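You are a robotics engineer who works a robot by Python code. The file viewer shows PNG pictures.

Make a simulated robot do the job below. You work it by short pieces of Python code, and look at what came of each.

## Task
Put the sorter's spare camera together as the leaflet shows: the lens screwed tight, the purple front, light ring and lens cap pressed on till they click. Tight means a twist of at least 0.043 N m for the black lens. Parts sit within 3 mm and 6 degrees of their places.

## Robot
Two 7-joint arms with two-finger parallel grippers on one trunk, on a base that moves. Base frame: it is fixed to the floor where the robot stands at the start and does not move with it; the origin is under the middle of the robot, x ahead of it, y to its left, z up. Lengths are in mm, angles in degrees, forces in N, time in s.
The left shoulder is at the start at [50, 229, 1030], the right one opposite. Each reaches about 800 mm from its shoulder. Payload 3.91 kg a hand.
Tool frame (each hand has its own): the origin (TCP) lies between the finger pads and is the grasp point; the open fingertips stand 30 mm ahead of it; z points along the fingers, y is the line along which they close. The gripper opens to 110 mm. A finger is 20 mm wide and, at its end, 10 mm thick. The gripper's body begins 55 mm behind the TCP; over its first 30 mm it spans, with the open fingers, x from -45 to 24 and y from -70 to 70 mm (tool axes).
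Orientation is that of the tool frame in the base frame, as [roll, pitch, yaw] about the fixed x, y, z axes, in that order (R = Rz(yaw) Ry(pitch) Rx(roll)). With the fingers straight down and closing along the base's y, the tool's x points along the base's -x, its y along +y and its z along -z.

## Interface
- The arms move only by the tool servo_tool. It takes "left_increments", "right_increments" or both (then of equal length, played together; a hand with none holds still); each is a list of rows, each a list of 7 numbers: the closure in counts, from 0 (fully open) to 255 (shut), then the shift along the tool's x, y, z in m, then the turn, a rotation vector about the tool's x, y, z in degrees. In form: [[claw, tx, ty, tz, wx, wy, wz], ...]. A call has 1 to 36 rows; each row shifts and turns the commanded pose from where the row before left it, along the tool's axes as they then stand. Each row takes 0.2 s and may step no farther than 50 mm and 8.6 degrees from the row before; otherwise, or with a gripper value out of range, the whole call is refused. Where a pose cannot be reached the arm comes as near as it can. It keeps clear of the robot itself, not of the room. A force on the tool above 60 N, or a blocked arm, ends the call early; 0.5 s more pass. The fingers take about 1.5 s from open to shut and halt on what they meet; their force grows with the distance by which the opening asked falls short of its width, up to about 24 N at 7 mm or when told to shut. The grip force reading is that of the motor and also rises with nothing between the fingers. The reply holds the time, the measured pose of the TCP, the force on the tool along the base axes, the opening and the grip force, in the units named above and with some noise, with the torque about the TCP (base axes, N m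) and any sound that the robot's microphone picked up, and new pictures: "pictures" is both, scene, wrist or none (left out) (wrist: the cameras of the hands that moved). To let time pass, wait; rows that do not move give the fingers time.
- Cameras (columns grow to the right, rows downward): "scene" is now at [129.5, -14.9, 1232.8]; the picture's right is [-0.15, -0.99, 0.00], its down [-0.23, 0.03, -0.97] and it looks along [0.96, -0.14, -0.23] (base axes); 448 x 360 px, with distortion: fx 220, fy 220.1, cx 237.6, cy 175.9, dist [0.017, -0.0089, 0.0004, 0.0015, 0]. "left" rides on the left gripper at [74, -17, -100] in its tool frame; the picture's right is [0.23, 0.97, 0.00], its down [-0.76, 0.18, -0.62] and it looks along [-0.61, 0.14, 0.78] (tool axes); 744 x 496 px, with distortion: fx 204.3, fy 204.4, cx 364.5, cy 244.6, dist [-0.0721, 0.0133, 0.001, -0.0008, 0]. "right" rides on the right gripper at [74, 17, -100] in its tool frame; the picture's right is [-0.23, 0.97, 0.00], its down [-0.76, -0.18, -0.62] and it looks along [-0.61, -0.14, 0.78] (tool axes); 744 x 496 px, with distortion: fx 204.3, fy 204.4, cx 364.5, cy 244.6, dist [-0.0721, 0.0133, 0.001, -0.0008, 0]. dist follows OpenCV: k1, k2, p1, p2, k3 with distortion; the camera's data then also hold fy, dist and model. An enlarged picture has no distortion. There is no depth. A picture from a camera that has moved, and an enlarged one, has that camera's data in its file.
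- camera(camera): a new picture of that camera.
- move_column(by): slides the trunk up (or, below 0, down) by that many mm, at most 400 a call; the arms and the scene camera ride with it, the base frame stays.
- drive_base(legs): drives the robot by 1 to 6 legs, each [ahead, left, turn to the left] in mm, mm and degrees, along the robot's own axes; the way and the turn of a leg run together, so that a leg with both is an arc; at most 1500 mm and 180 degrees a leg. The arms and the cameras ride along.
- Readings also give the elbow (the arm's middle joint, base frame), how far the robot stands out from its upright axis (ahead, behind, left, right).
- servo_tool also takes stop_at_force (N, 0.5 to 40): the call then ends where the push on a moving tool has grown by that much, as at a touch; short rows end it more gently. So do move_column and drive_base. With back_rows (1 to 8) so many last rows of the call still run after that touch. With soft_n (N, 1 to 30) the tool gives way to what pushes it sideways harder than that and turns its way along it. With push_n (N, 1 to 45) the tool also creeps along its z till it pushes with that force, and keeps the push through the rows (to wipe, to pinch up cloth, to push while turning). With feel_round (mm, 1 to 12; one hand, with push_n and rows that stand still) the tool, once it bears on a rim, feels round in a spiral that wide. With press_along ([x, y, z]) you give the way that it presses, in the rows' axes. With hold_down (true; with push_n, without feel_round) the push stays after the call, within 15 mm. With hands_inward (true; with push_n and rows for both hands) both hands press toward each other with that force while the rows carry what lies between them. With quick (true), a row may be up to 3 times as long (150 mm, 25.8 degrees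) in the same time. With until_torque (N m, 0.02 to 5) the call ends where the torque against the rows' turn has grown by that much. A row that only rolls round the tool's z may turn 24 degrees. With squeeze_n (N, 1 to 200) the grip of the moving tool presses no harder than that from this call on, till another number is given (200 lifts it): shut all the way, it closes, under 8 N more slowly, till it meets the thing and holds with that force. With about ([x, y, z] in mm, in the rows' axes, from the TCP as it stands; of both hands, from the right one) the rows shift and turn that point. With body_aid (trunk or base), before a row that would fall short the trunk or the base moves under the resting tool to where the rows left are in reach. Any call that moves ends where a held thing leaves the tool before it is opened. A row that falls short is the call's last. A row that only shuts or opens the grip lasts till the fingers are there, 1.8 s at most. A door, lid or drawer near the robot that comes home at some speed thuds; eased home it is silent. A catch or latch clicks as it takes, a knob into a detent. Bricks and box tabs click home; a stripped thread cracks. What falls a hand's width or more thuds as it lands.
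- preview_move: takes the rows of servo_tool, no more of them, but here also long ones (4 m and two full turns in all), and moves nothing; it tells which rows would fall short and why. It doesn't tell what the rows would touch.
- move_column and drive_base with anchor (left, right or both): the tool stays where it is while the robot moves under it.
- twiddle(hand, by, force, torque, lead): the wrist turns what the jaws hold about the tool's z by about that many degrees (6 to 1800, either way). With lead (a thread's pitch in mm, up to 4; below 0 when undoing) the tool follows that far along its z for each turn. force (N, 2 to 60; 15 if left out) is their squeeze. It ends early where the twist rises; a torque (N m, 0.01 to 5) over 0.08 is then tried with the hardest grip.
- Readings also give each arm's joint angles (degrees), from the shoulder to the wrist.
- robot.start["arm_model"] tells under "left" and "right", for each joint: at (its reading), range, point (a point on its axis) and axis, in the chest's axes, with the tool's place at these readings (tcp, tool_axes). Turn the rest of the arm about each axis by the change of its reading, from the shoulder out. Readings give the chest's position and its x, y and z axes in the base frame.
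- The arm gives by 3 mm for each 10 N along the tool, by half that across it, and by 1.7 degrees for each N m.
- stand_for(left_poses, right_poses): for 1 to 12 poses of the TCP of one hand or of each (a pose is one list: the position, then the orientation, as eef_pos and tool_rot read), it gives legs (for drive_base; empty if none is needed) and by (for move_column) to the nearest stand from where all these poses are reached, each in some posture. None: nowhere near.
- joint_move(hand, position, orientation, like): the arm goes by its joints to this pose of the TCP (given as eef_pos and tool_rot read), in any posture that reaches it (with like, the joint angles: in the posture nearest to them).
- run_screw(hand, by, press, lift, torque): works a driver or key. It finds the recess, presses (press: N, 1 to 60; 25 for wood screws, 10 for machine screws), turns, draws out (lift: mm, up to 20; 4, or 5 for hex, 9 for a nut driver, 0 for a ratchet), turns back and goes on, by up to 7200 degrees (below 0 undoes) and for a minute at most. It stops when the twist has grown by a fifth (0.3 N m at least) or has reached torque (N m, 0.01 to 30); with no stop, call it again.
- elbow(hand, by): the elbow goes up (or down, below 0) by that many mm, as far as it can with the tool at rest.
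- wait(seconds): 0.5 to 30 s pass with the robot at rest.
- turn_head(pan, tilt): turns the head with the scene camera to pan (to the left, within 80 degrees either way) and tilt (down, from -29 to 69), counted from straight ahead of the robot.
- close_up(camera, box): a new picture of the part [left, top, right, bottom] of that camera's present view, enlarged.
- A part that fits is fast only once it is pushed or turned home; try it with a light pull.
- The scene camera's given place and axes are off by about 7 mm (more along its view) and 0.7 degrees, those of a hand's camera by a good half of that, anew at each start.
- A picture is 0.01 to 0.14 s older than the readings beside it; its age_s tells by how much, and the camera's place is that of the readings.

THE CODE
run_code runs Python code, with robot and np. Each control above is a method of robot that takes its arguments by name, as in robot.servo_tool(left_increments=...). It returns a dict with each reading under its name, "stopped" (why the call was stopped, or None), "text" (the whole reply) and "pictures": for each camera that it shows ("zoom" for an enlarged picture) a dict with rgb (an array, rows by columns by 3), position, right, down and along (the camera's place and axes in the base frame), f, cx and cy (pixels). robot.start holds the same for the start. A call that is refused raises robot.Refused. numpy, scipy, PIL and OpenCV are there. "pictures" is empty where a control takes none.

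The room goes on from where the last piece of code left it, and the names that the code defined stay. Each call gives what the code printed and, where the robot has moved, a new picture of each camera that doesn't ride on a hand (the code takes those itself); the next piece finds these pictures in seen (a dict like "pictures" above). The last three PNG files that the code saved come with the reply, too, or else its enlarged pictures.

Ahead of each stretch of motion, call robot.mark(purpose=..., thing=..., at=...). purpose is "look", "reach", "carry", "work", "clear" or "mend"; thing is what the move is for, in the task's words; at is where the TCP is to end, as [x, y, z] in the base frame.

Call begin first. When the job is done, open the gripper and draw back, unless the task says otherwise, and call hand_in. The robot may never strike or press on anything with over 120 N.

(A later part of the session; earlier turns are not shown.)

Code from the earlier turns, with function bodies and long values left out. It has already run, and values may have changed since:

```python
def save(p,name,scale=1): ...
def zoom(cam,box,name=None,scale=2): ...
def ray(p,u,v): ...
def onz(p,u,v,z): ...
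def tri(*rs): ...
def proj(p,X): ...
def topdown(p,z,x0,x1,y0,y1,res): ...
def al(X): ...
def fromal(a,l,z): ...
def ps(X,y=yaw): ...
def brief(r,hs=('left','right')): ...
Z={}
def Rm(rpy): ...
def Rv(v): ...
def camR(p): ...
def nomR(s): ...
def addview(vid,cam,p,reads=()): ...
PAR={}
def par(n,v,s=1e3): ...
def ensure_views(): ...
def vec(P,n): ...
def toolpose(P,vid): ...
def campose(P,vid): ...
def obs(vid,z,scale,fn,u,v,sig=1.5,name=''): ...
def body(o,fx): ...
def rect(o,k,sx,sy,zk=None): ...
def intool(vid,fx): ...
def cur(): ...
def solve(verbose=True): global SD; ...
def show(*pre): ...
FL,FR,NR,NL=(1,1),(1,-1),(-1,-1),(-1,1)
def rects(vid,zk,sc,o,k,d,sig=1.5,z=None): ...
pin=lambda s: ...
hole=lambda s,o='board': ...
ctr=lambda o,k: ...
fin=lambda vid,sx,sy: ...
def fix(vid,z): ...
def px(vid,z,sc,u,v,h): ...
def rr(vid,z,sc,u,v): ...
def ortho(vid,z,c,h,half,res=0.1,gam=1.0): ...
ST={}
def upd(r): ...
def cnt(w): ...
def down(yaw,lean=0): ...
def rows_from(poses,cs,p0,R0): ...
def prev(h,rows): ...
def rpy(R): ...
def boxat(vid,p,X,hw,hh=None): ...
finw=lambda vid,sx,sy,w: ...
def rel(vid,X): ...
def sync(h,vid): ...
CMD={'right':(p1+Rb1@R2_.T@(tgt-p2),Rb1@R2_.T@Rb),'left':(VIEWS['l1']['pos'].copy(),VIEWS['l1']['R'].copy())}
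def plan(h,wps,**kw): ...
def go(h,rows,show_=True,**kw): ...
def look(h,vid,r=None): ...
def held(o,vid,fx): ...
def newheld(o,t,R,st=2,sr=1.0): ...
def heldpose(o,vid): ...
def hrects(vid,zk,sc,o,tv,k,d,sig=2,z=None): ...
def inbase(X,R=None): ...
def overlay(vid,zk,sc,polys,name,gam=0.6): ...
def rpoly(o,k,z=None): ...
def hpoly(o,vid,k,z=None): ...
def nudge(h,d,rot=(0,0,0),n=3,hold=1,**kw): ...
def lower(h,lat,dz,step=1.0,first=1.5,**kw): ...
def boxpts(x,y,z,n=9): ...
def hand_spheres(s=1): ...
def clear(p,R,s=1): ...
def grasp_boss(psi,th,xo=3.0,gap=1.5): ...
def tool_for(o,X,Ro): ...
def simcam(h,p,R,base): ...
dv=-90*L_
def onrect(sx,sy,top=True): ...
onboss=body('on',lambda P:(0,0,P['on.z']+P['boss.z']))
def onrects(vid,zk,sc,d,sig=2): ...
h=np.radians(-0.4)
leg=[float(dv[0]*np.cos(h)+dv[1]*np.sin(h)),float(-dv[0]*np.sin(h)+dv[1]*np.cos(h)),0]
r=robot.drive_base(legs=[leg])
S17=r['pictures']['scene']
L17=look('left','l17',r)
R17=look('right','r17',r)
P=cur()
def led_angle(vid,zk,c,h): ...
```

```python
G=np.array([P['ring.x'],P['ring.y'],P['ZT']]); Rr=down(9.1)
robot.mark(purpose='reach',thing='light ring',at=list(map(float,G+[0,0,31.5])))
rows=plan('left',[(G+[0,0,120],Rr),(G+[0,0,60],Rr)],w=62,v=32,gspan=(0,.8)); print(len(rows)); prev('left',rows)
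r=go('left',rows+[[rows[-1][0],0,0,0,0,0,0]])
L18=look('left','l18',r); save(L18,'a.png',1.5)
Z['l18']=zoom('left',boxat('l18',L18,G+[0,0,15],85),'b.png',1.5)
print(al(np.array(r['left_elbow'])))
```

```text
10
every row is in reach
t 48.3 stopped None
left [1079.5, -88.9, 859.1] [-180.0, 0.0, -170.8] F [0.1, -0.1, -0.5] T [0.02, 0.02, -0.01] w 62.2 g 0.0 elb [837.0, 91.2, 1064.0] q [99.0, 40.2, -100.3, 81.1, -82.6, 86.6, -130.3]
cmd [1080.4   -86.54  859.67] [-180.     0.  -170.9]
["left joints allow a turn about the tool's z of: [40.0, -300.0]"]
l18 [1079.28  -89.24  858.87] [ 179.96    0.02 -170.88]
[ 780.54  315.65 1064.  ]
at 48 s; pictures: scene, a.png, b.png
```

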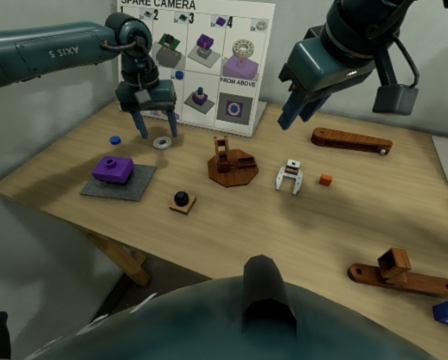

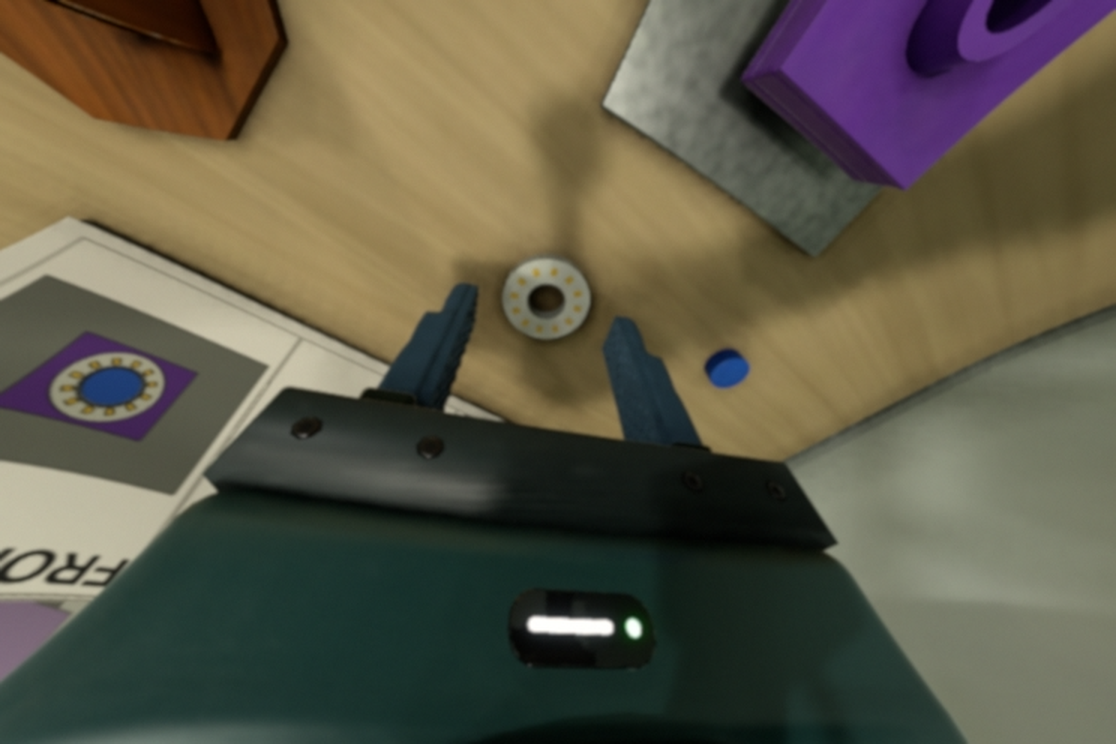

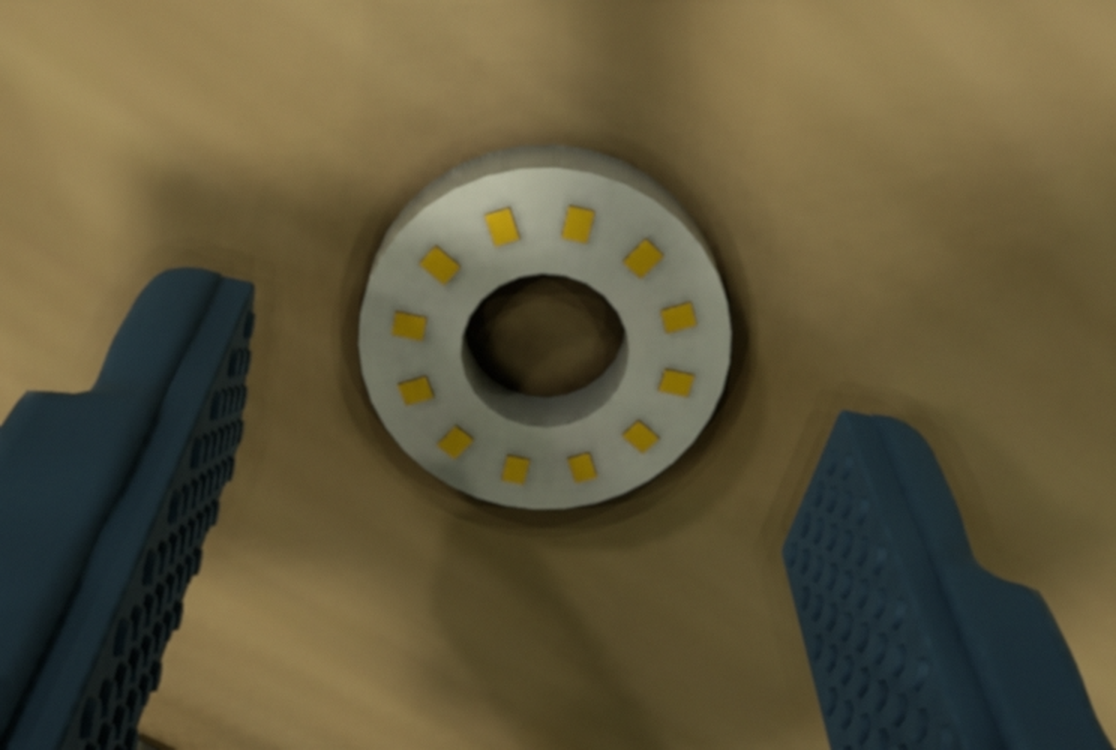

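```python
from scipy import ndimage as ndi
par('led.r',17); PAR['ring.yaw']=[9.1,9.1,1e3]
def leds(zk,thr=0.3):
    im=Z[zk]['rgb'].astype(float); s=(im[...,0]-im[...,2])/(im.sum(2)+1); m=ndi.binary_opening((s>thr)&(im[...,0]>55),iterations=1)
    lab,n=ndi.label(m); out=[]
    for i in range(1,n+1):
        ii,jj=np.nonzero(lab==i)
        if 25<len(ii)<1500: out.append((jj.mean(),ii.mean(),len(ii)))
    return np.array(out)
def ledloc(k): return lambda P:(P['led.r']*np.cos(k*np.pi/6),P['led.r']*np.sin(k*np.pi/6),P['ringt.z'])
def addleds(vid,zk,mk,tol=12,skip=()):
    c=leds(zk); q=fix(vid,Z[zk]); P=cur(); uv=proj(q,[mk(ledloc(k))(P) for k in range(12)])
    D=np.linalg.norm(uv[:,None]-c[None,:,:2],axis=2); j=D.argmin(1); sh=np.median(c[j,:2]-uv,0)
    D=np.linalg.norm((uv+sh)[:,None]-c[None,:,:2],axis=2); j=D.argmin(1); n=0; med=np.median(c[j,2])
    for k in range(12):
        if D[k,j[k]]<tol*.4 and k not in skip and c[j[k],2]>0.6*med: obs(vid,Z[zk],1,mk(ledloc(k)),c[j[k],0],c[j[k],1],1.2,f'led{k}'); n+=1
    print(vid,zk,n,'leds, shift',sh)
mk=lambda f:body('ring',f)
addleds('l18','l18',mk); addleds('s1','s_ring',mk); addleds('r1','r_ring',mk); addleds('l1','l_ring',mk)
obs('l18',Z['l18'],1.5,finw('l18',1,-1,62.2),254,283,3,'fin');obs('l18',Z['l18'],1.5,finw('l18',1,1,62.2),842,409,3,'fin');obs('l18',Z['l18'],1.5,finw('l18',-1,1,62.2),782,552,4,'fin')
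solve(); show('left','ring','led','ZT','l18'); P=cur(); G=np.array([P['ring.x'],P['ring.y'],P['ZT']]); print(rel('l18',G),toolpose(P,'l18')[0]-CMD['left'][0])
```

```text
l18 l18 12 leds, shift [-7.7  -2.47]
s1 s_ring 12 leds, shift [-0.69 -1.36]
r1 r_ring 12 leds, shift [-0.27  0.31]
l1 l_ring 12 leds, shift [-0.13  0.66]
rms 0.5976357107716138 []
left.t0=0.69(0.22)  left.r0=0.09(0.08)  left.t1=1.03(0.31)  left.r1=0.12(0.06)  left.t2=4.77(0.45)  left.r2=-0.02(0.05)
ring.x=1080.54(0.29)  ring.y=-86.64(0.22)  ring.yaw=9.18(0.15)  ringt.z=8.25(0.33)
led.r=16.98(0.05)
ZT=799.75(0.45)
l18.t0=0.01(0.25)  l18.r0=0.01(0.04)  l18.t1=1.22(0.24)  l18.r1=-0.00(0.04)  l18.t2=0.19(0.35)  l18.r2=-0.00(0.04)
[-1.43  1.12 59.31] [-1.11 -1.48 -0.61]
at 48 s; pictures: none, as the robot has not moved
```

```python
r=go('left',plan('left',[(G+[0.4,0.7,31.8],Rr)],w=54,n=5),stop_at_force=4)
L19=look('left','l19',r); Z['l19']=zoom('left',boxat('l19',L19,G+[0,0,10],85),'b.png',1.5)
addleds('l19','l19',mk); solve(); P=cur(); G=np.array([P['ring.x'],P['ring.y'],P['ZT']]); print(rel('l19',G)); show('l19')
```

```text
t 49.9 stopped None
left [1081.1, -87.9, 831.8] [179.9, 0.0, -170.8] F [0.2, -0.1, -0.7] T [-0.02, -0.01, 0.01] w 55.0 g 0.0 elb [840.5, 88.8, 1053.1] q [96.2, 40.1, -101.0, 80.7, -84.2, 83.9, -130.5]
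cmd [1080.94  -85.94  831.55] [-180.     0.  -170.9]
["left joints allow a turn about the tool's z of: [40.0, -300.0]"]
l19 [1080.92  -87.19  831.49] [ 179.96    0.06 -170.89]
l19 l19 12 leds, shift [-2.02 -0.86]
rms 0.587783483493164 []
[ 0.27  0.29 31.91]
l19.t0=-0.07(0.24)  l19.r0=0.00(0.04)  l19.t1=0.24(0.21)  l19.r1=-0.00(0.04)  l19.t2=0.17(0.31)  l19.r2=-0.00(0.04)
at 50 s; pictures: scene, b.png
```

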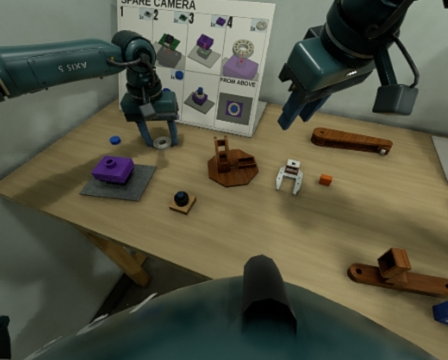

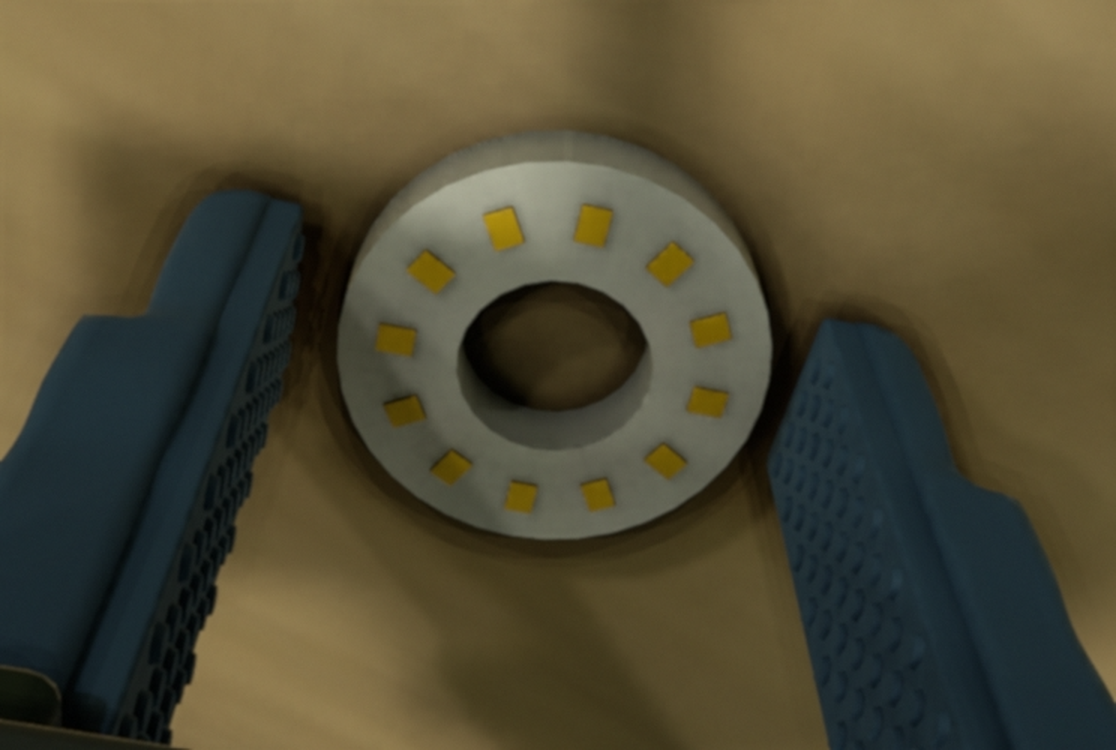

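```python
r=go('left',[[255,0,0,0,0,0,0]]*2)
assert 42<r['left_gripper_width']<47
p19,R19t=toolpose(cur(),'l19'); t=R19t.T@(G-p19); t[1]=0
newheld('hr',t,R19t.T@Rv([0,0,P['ring.yaw']]),st=1.0,sr=0.7)
O=np.array([P['on.x'],P['on.y'],P['ZT']]); Ro=Rv([0,0,P['on.yaw']])
wps=[(CMD['left'][0]+[-5,2,70],None),tool_for('hr',O+[18,-8,92],Ro),tool_for('hr',O+[0,0,69],Ro)]
rows=plan('left',wps,v=26,rnd=24); print(len(rows)); prev('left',rows)
robot.mark(purpose='carry',thing='light ring',at=list(map(float,tool_for('hr',O+[0,0,49],Ro)[0])))
r=go('left',rows+[[255,0,0,0,0,0,0]]*2); print(al(np.array(r['left_elbow'])))
L20=look('left','l20',r)
Z['l20']=zoom('left',boxat('l20',L20,O+[0,0,58],110),'a.png',1.5)
Z['s20']=zoom('scene',[86,140,146,188],'b.png',2.4)
Z['r20']=zoom('right',[495,165,570,215],'c.png',1.5)
```

```text
t 50.9 stopped None
left [1081.0, -87.8, 831.7] [179.9, 0.0, -170.8] F [0.2, -0.8, 1.0] T [-0.03, -0.02, 0.0] w 45.1 g 23.8 elb [840.5, 88.8, 1053.1] q [96.2, 40.1, -101.0, 80.7, -84.2, 83.9, -130.5]
cmd [1080.94  -85.94  831.55] [-180.     0.  -170.9]
["left joints allow a turn about the tool's z of: [40.0, -300.0]"]
11
every row is in reach
t 53.6 stopped None
left [951.4, -31.8, 901.0] [-179.8, 0.0, 176.7] F [-0.2, 0.3, 0.1] T [-0.02, 0.01, 0.0] w 45.1 g 23.9 elb [737.0, 182.9, 1074.4] q [107.4, 64.5, -99.3, 112.7, -80.6, 93.1, -134.9]
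cmd [950.56 -30.94 900.66] [179.96   0.06 176.46]
["left joints allow a turn about the tool's z of: [30.0, -310.0]"]
[ 659.35  376.66 1074.4 ]
l20 [951.3  -32.4  900.58] [-179.94   -0.02  176.82]
at 54 s; pictures: scene, a.png, b.png, c.png
```

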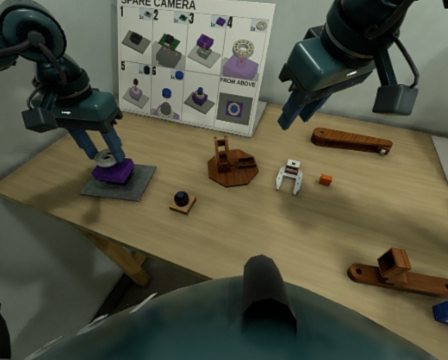

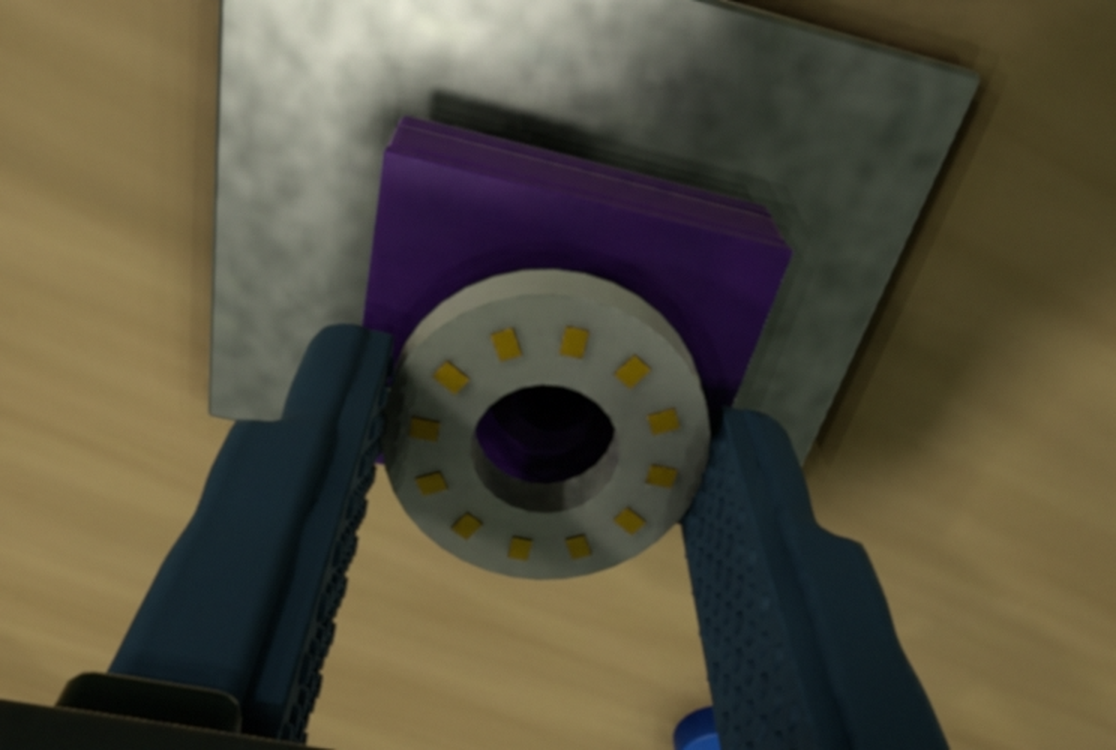

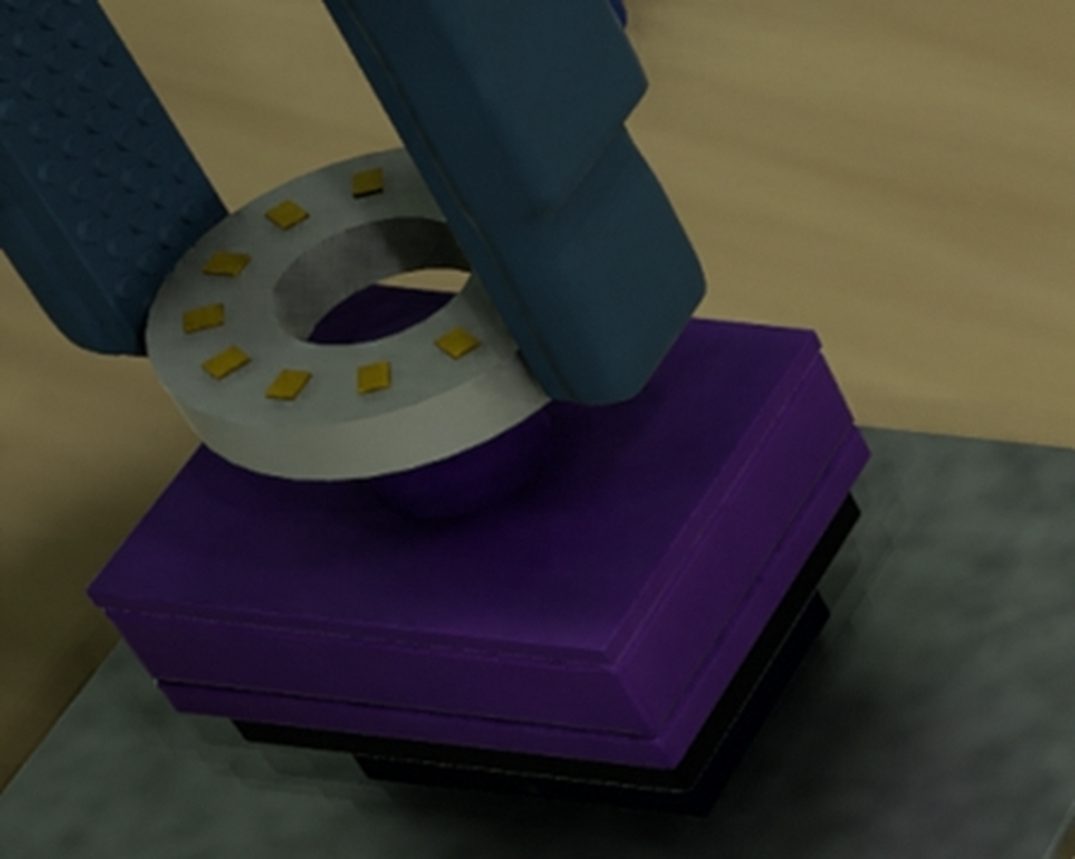

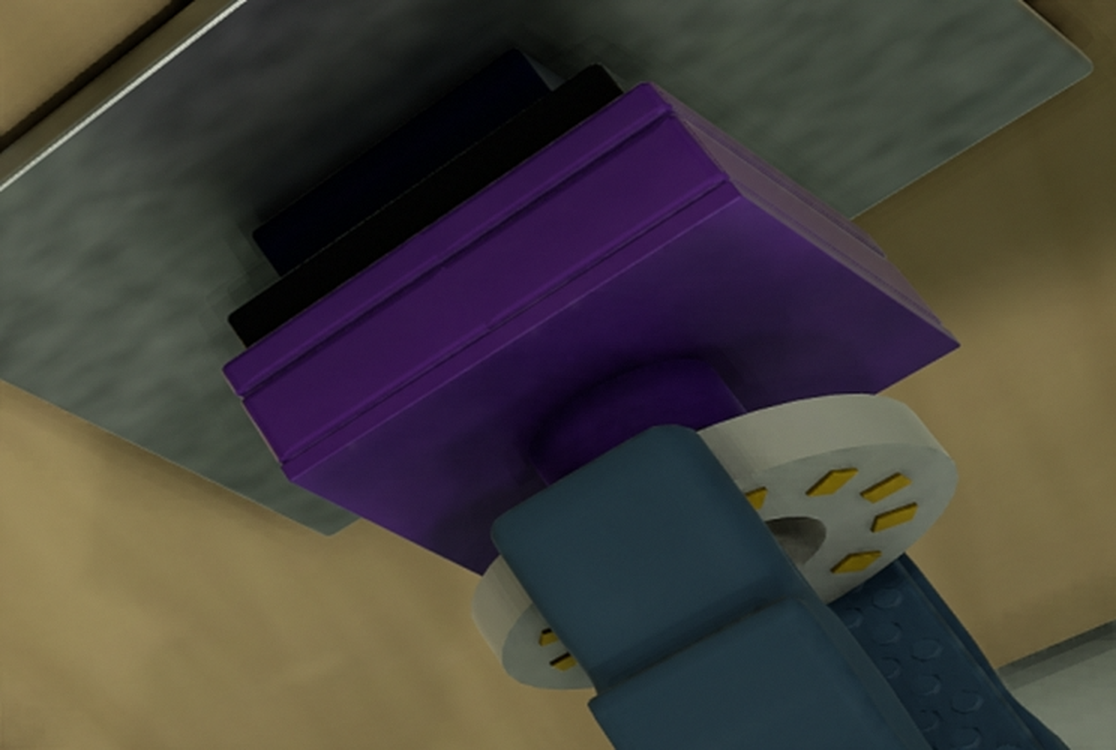

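```python
def addleds(vid,zk,mk,tol=6,rad=16):
    c=leds(zk); q=fix(vid,Z[zk]); P=cur(); uv=proj(q,[mk(ledloc(k))(P) for k in range(12)])
    c=c[c[:,2]>0.62*np.percentile(c[:,2],75)]
    D=np.linalg.norm(uv[None]-c[:,None,:2],axis=2); j=D.argmin(1); ok=D.min(1)<rad; sh=np.median((c[:,:2]-uv[j])[ok],0)
    D=np.linalg.norm((uv+sh)[None]-c[:,None,:2],axis=2); j=D.argmin(1); n=0
    for i in range(len(c)):
        if D[i,j[i]]<tol: obs(vid,Z[zk],1,mk(ledloc(j[i])),c[i,0],c[i,1],1.2,f'led{j[i]}'); n+=1
    print(vid,zk,n,'leds, shift',sh)
addview('s20','scene',Z['s20']); addview('r20','right',Z['r20']); ensure_views()
onrects('l20','l20',1.5,{NR:(385,152),NL:(793,252)}); rects('l20','l20',1.5,'base','plate',{NL:(979,78),FR:(208,415)},3)
onrects('s20','s20',2.4,{FR:(815,330),NR:(606,651),NL:(86,592)})
onrects('r20','r20',1.5,{FR:(291,481),NR:(742,197),NL:(961,345)}); rects('r20','r20',1.5,'base','plate',{NL:(1095,68),FL:(329,537)},4)
solve(False)
mk=lambda f:held('hr','l20',f)
addleds('l20','l20',mk); addleds('s20','s20',mk); addleds('r20','r20',mk)
solve(); show('hr','l20','on')
def inon(X,R=None):
    P=cur(); Rz=Rv([0,0,P['on.yaw']]); d=Rz.T@(X-np.array([P['on.x'],P['on.y'],P['ZT']]))
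    return d if R is None else (d,rpy(Rz.T@R))
print(inon(*heldpose('hr','l20')))
```

```text
l20 l20 8 leds, shift [-0.75 -0.06]
s20 s20 7 leds, shift [ 0.39 -0.29]
r20 r20 4 leds, shift [-2.86 -0.33]
rms 0.5748932644610973 []
hr.t0=0.08(0.27)  hr.r0=0.14(0.40)  hr.t1=-0.10(0.17)  hr.r1=-0.19(0.51)  hr.t2=32.03(0.49)  hr.r2=-0.05(0.24)
l20.t0=-0.03(0.23)  l20.r0=0.00(0.04)  l20.t1=0.28(0.24)  l20.r1=0.00(0.04)  l20.t2=-0.08(0.31)  l20.r2=-0.00(0.04)
on.x=950.34(0.25)  on.y=-31.02(0.23)  on.yaw=-3.43(0.10)  on.z=28.33(0.36)
(array([ 0.9 , -1.18, 68.68]), array([-0.23, -0.11,  0.4 ]))
at 54 s; pictures: none, as the robot has not moved
```

```python
r=nudge('left',[-0.8,1.0,-6.2],n=3,hold=2)
L21=look('left','l21',r)
Z['l21']=zoom('left',boxat('l21',L21,O+[0,0,56],110),'a.png',1.5)
Z['s21']=zoom('scene',[86,140,146,188],'b.png',2.4)
Z['r21']=zoom('right',[495,165,570,215],'c.png',1.5)
mk=lambda f:held('hr','l21',f)
addleds('l21','l21',mk); addleds('s20','s21',mk); addleds('r20','r21',mk)
solve(); print(inon(*heldpose('hr','l21')))
```

```text
t 54.7 stopped None
left [949.6, -31.6, 894.9] [-179.8, 0.0, 176.7] F [-0.5, 0.4, 0.2] T [-0.02, 0.01, 0.0] w 45.1 g 23.7 elb [733.4, 178.4, 1065.1] q [106.8, 65.1, -99.5, 113.1, -81.3, 92.5, -135.2]
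cmd [949.82 -29.9  894.46] [179.96   0.06 176.46]
["left joints allow a turn about the tool's z of: [30.0, -310.0]"]
l21 [949.77 -30.99 895.17] [-179.93    0.05  176.71]
l21 l21 7 leds, shift [-0.03 -0.11]
s20 s21 8 leds, shift [-2.72 -0.19]
r20 r21 4 leds, shift [-1.6   1.25]
rms 0.5669311054541699 []
(array([-0.28,  0.8 , 63.06]), array([-0.27, -0.26,  0.25]))
at 55 s; pictures: scene, a.png, b.png, c.png
```

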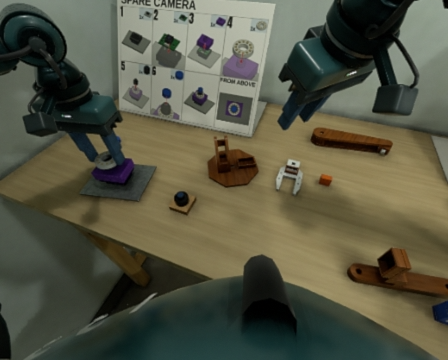

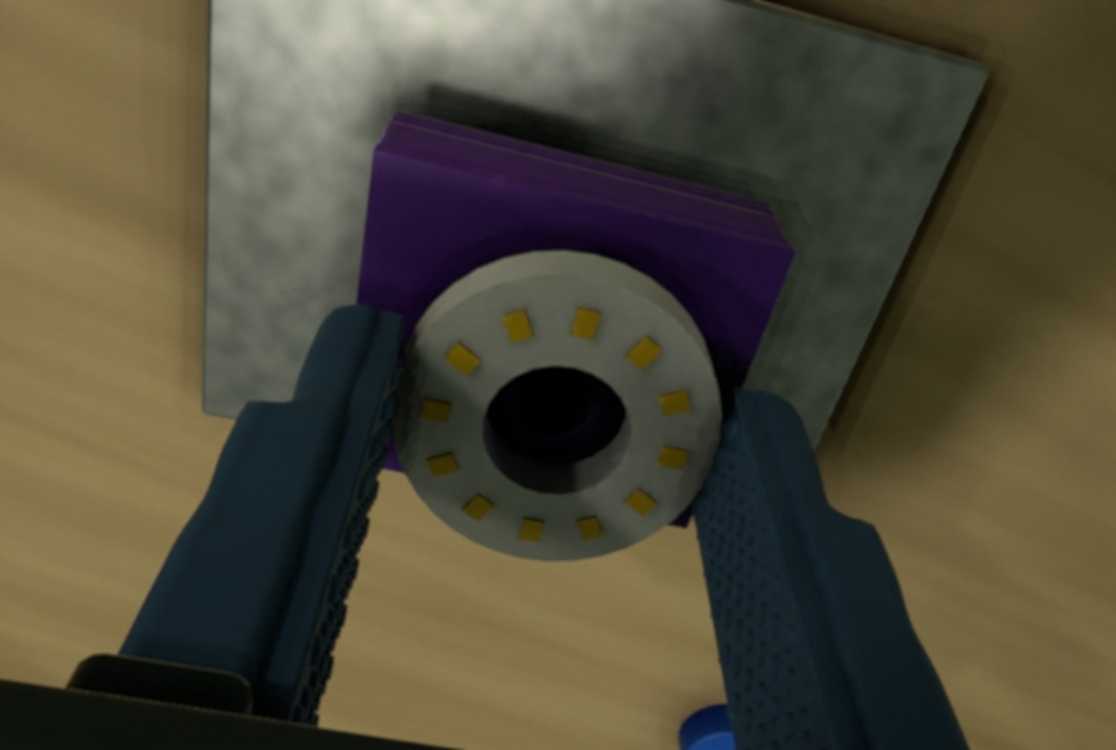

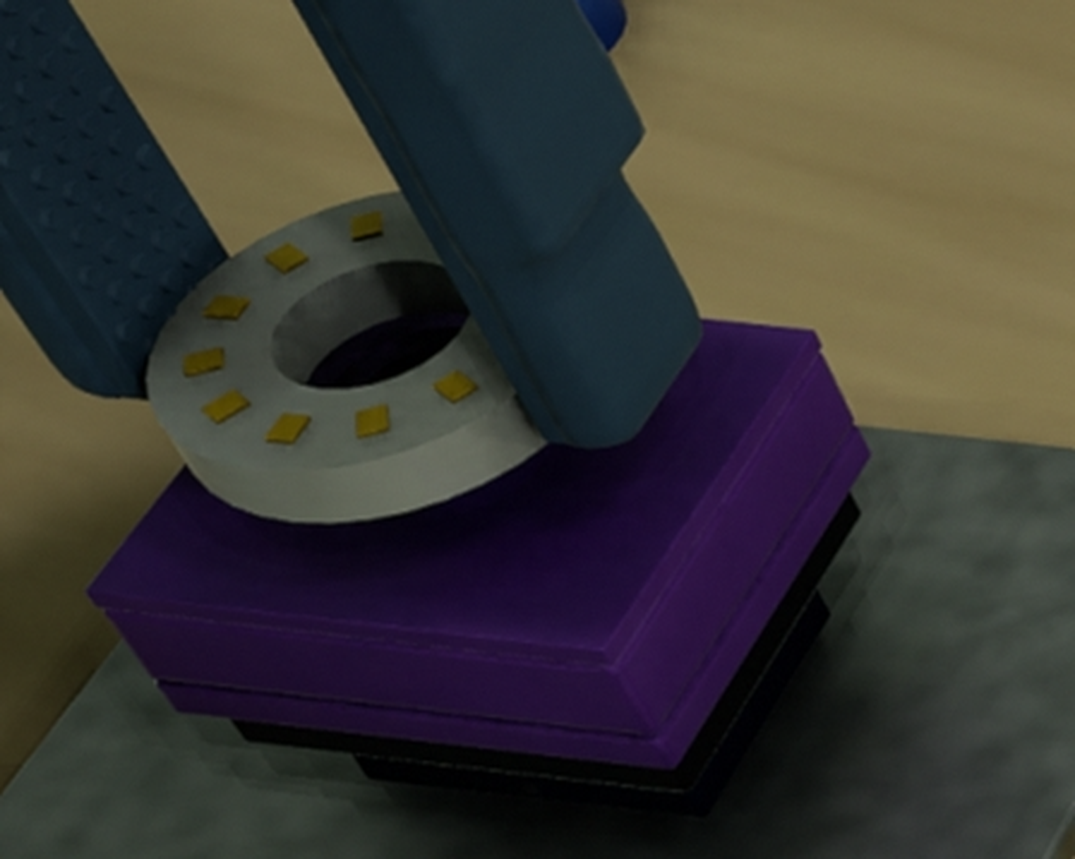

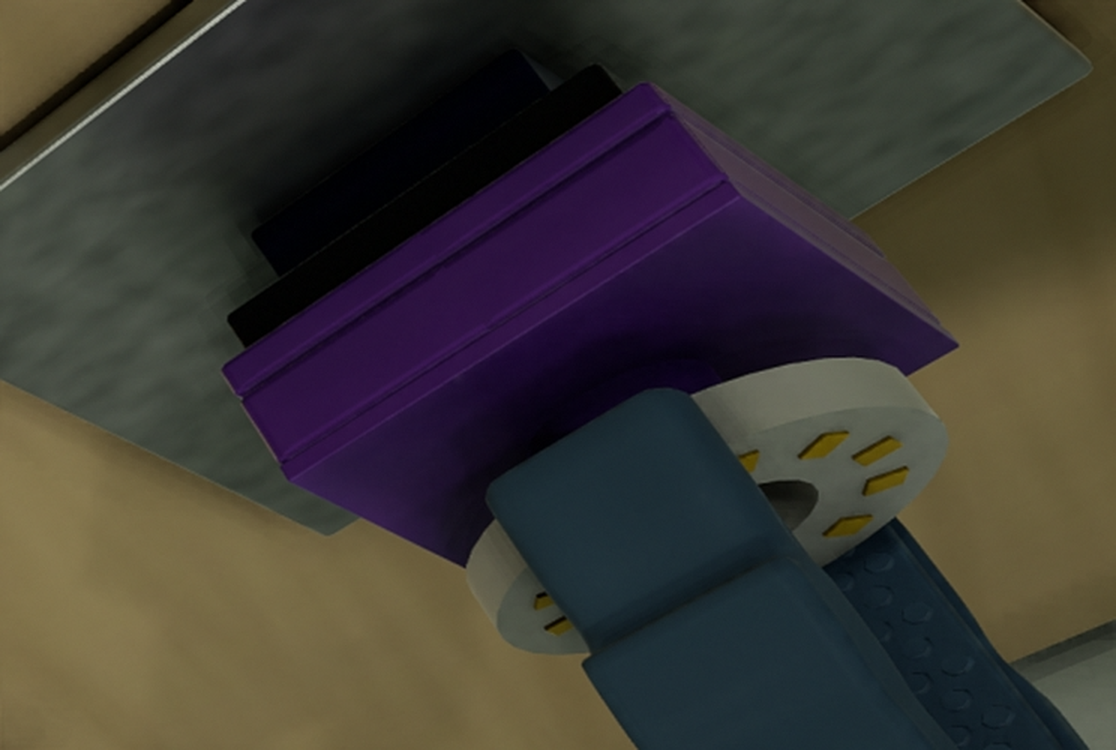

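```python
onrects('l21','l21',1.5,{NR:(374,149),NL:(796,253),FL:(687,527)}); rects('l21','l21',1.5,'base','plate',{NL:(989,70),FR:(202,413)},3)
solve(); d,a=inon(*heldpose('hr','l21')); print(d,a)
r=lower('left',(-d[0]*0.7,-d[1]*0.7),17,step=1.2,stop_at_force=4)
L22=look('left','l22',r); print(inon(*heldpose('hr','l22')))
Z['l22']=zoom('left',boxat('l22',L22,O+[0,0,52],110),'a.png',1.5)
Z['s22']=zoom('scene',[86,140,146,188],'b.png',2.4)
```

```text
rms 0.5665902855871092 []
[-0.29  0.87 63.  ] [-0.26 -0.26  0.27]
t 57.7 stopped stopped in row 12 (left hand): the force on the tool changed by as much as was asked; the commanded pose now lies on the row's line, as far along as the tool got
left [951.0, -31.4, 881.4] [179.9, 0.0, 176.7] F [-0.1, -1.0, -2.3] T [0.12, -0.05, 0.05] w 45.1 g 23.7 elb [738.1, 180.7, 1065.3] q [105.2, 65.1, -100.0, 113.6, -82.7, 91.0, -134.8]
cmd [951.  -31.4 881.4] [179.9   0.  176.7]
["left joints allow a turn about the tool's z of: [30.0, -310.0]", 'heard: snap', "stopped in row 12 (left hand): the force on the tool changed by as much as was asked; the commanded pose now lies on the row's line, as far along as the tool got"]
l22 [950.61 -31.98 881.32] [179.91   0.   176.58]
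(array([ 0.35, -0.81, 49.36]), array([-0.1 , -0.21,  0.13]))
at 58 s; pictures: scene, a.png, b.png
```

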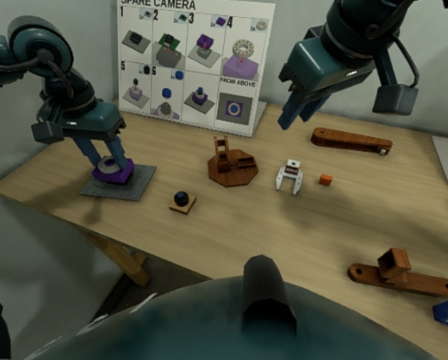

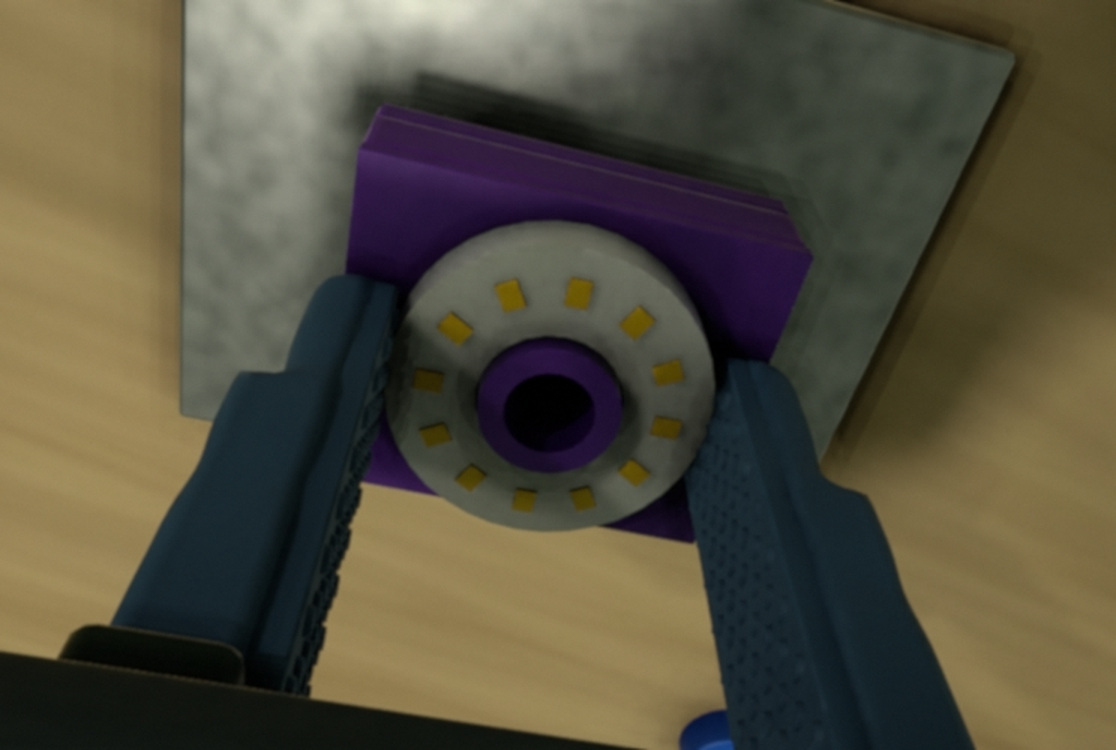

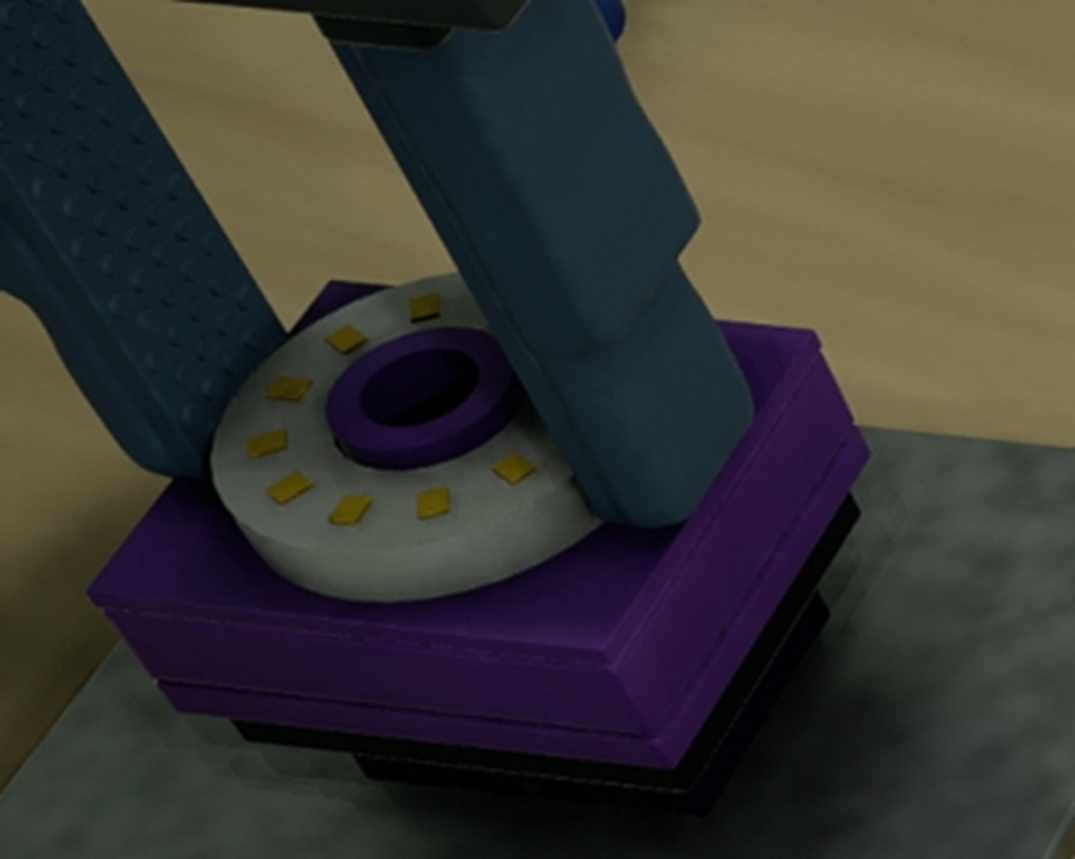

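```python
robot.mark(purpose='work',thing='light ring',at=list(map(float,CMD['left'][0]-[0,0,1])))
r=nudge('left',[0,0,-3.8],n=3,hold=2)
r=nudge('left',[0,0,4.8],n=3,hold=2)
L23=look('left','l23',r); print(inon(*heldpose('hr','l23')))
Z['s23']=zoom('scene',[86,140,146,188],'b.png',2.4)
```

```text
t 58.8 stopped None
left [951.0, -31.4, 881.4] [179.9, 0.0, 176.7] F [-1.5, -0.4, 5.6] T [0.13, 0.03, -0.02] w 45.1 g 24.5 elb [738.1, 180.7, 1065.3] q [105.0, 65.1, -100.0, 113.5, -82.8, 91.0, -134.8]
cmd [951.  -31.4 877.6] [179.9   0.  176.7]
["left joints allow a turn about the tool's z of: [30.0, -310.0]"]
t 59.9 stopped None
left [951.0, -30.8, 882.0] [-180.0, -0.1, 176.7] F [-0.5, 0.0, -5.4] T [0.04, 0.01, 0.04] w 45.1 g 24.0 elb [738.1, 180.7, 1065.3] q [105.0, 65.0, -99.8, 113.3, -82.7, 91.1, -134.9]
cmd [951.  -31.4 882.4] [179.9   0.  176.7]
["left joints allow a turn about the tool's z of: [30.0, -310.0]"]
l23 [950.38 -31.18 881.6 ] [180.    -0.07 176.63]
(array([ 0.04, -0.07, 49.65]), array([-0.19, -0.13,  0.18]))
at 60 s; pictures: scene, b.png
```

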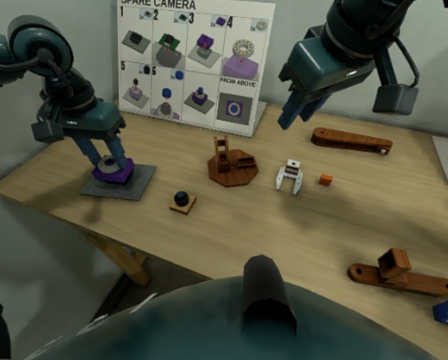

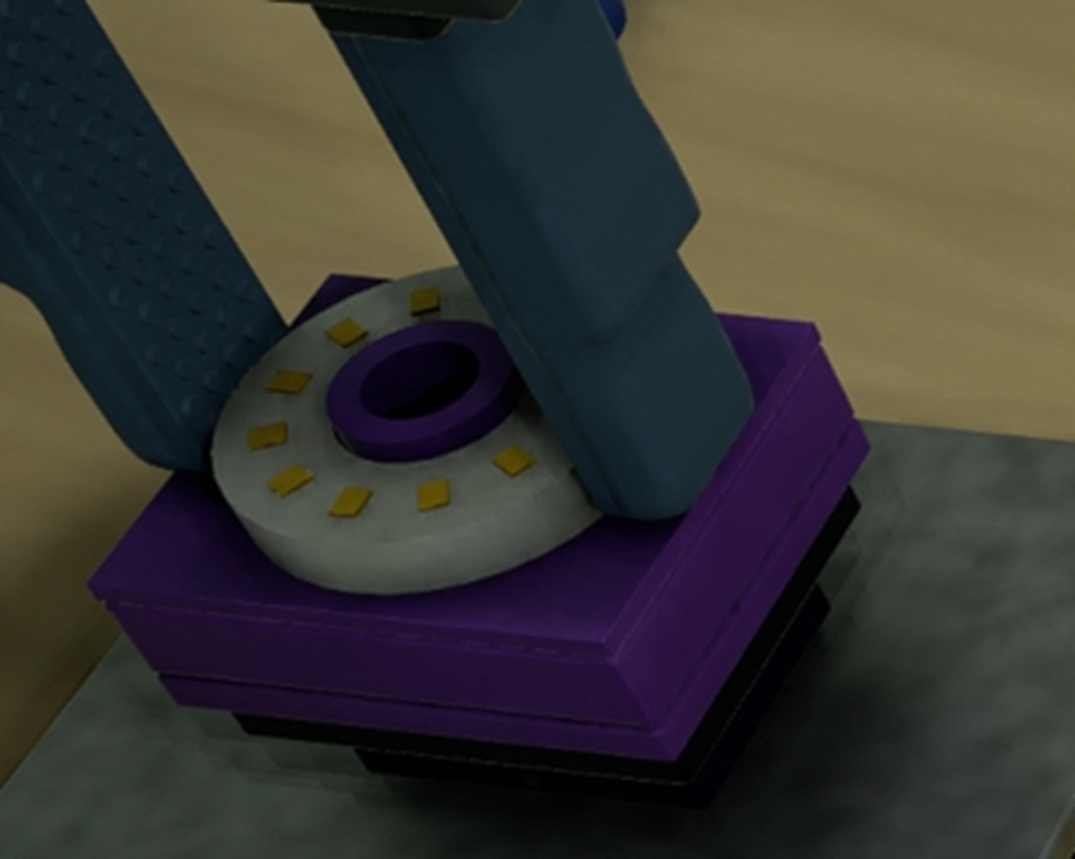

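```python
P=cur(); N_=np.array([P['lens.x'],P['lens.y'],P['ZT']]); Rn_=down(45)
robot.mark(purpose='clear',thing='light ring',at=list(map(float,CMD['left'][0]+[0,0,35])))
c=cnt(56)
r=go('left',[[255,0,0,0.001,0,0,0],[255,0,0,0.001,0,0,0],[c,0,0,0,0,0,0],[c,0,0,0,0,0,0]])
robot.mark(purpose='reach',thing='black lens',at=list(map(float,N_+[0,0,44])))
p,R=CMD['left']
rows=plan('left',[(p+[0,0,42],None),(N_+[4,14,108],Rn_),(N_+[0,0,76],Rn_)],w=44,v=28,rnd=20,gspan=(.4,.85)); print(len(rows)); prev('left',rows)
r=go('left',rows+[[rows[-1][0],0,0,0,0,0,0]])
L24=look('left','l24',r); save(L24,'c.png',1.5)
Z['l24']=zoom('left',boxat('l24',L24,N_+[0,0,25],85),'a.png',1.5)
Z['s24']=zoom('scene',[76,144,160,211],'b.png',2.4)
```

```text
t 61.0 stopped None
left [950.1, -30.2, 881.3] [179.9, 0.1, 176.2] F [-0.3, -0.1, 0.1] T [0.0, 0.01, -0.01] w 56.0 g 0.1 elb [738.1, 180.7, 1065.3] q [105.0, 65.1, -99.8, 113.6, -82.8, 91.0, -135.2]
cmd [951.  -31.4 880.4] [179.9   0.  176.7]
["left joints allow a turn about the tool's z of: [30.0, -310.0]"]
13
every row is in reach
t 64.4 stopped None
left [896.1, -185.5, 876.1] [-180.0, -0.1, -135.1] F [-0.2, -0.2, 0.3] T [0.01, -0.01, 0.01] w 43.8 g 0.0 elb [821.5, 100.9, 1094.6] q [106.4, 43.2, -100.7, 123.7, -79.7, 83.9, -55.8]
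cmd [ 898.31 -185.02  875.84] [-180.    0. -135.]
["left joints allow a turn about the tool's z of: [110.0, -230.0]"]
l24 [ 896.   -185.81  875.92] [-179.96   -0.04 -135.19]
at 64 s; pictures: scene, c.png, a.png, b.png
```

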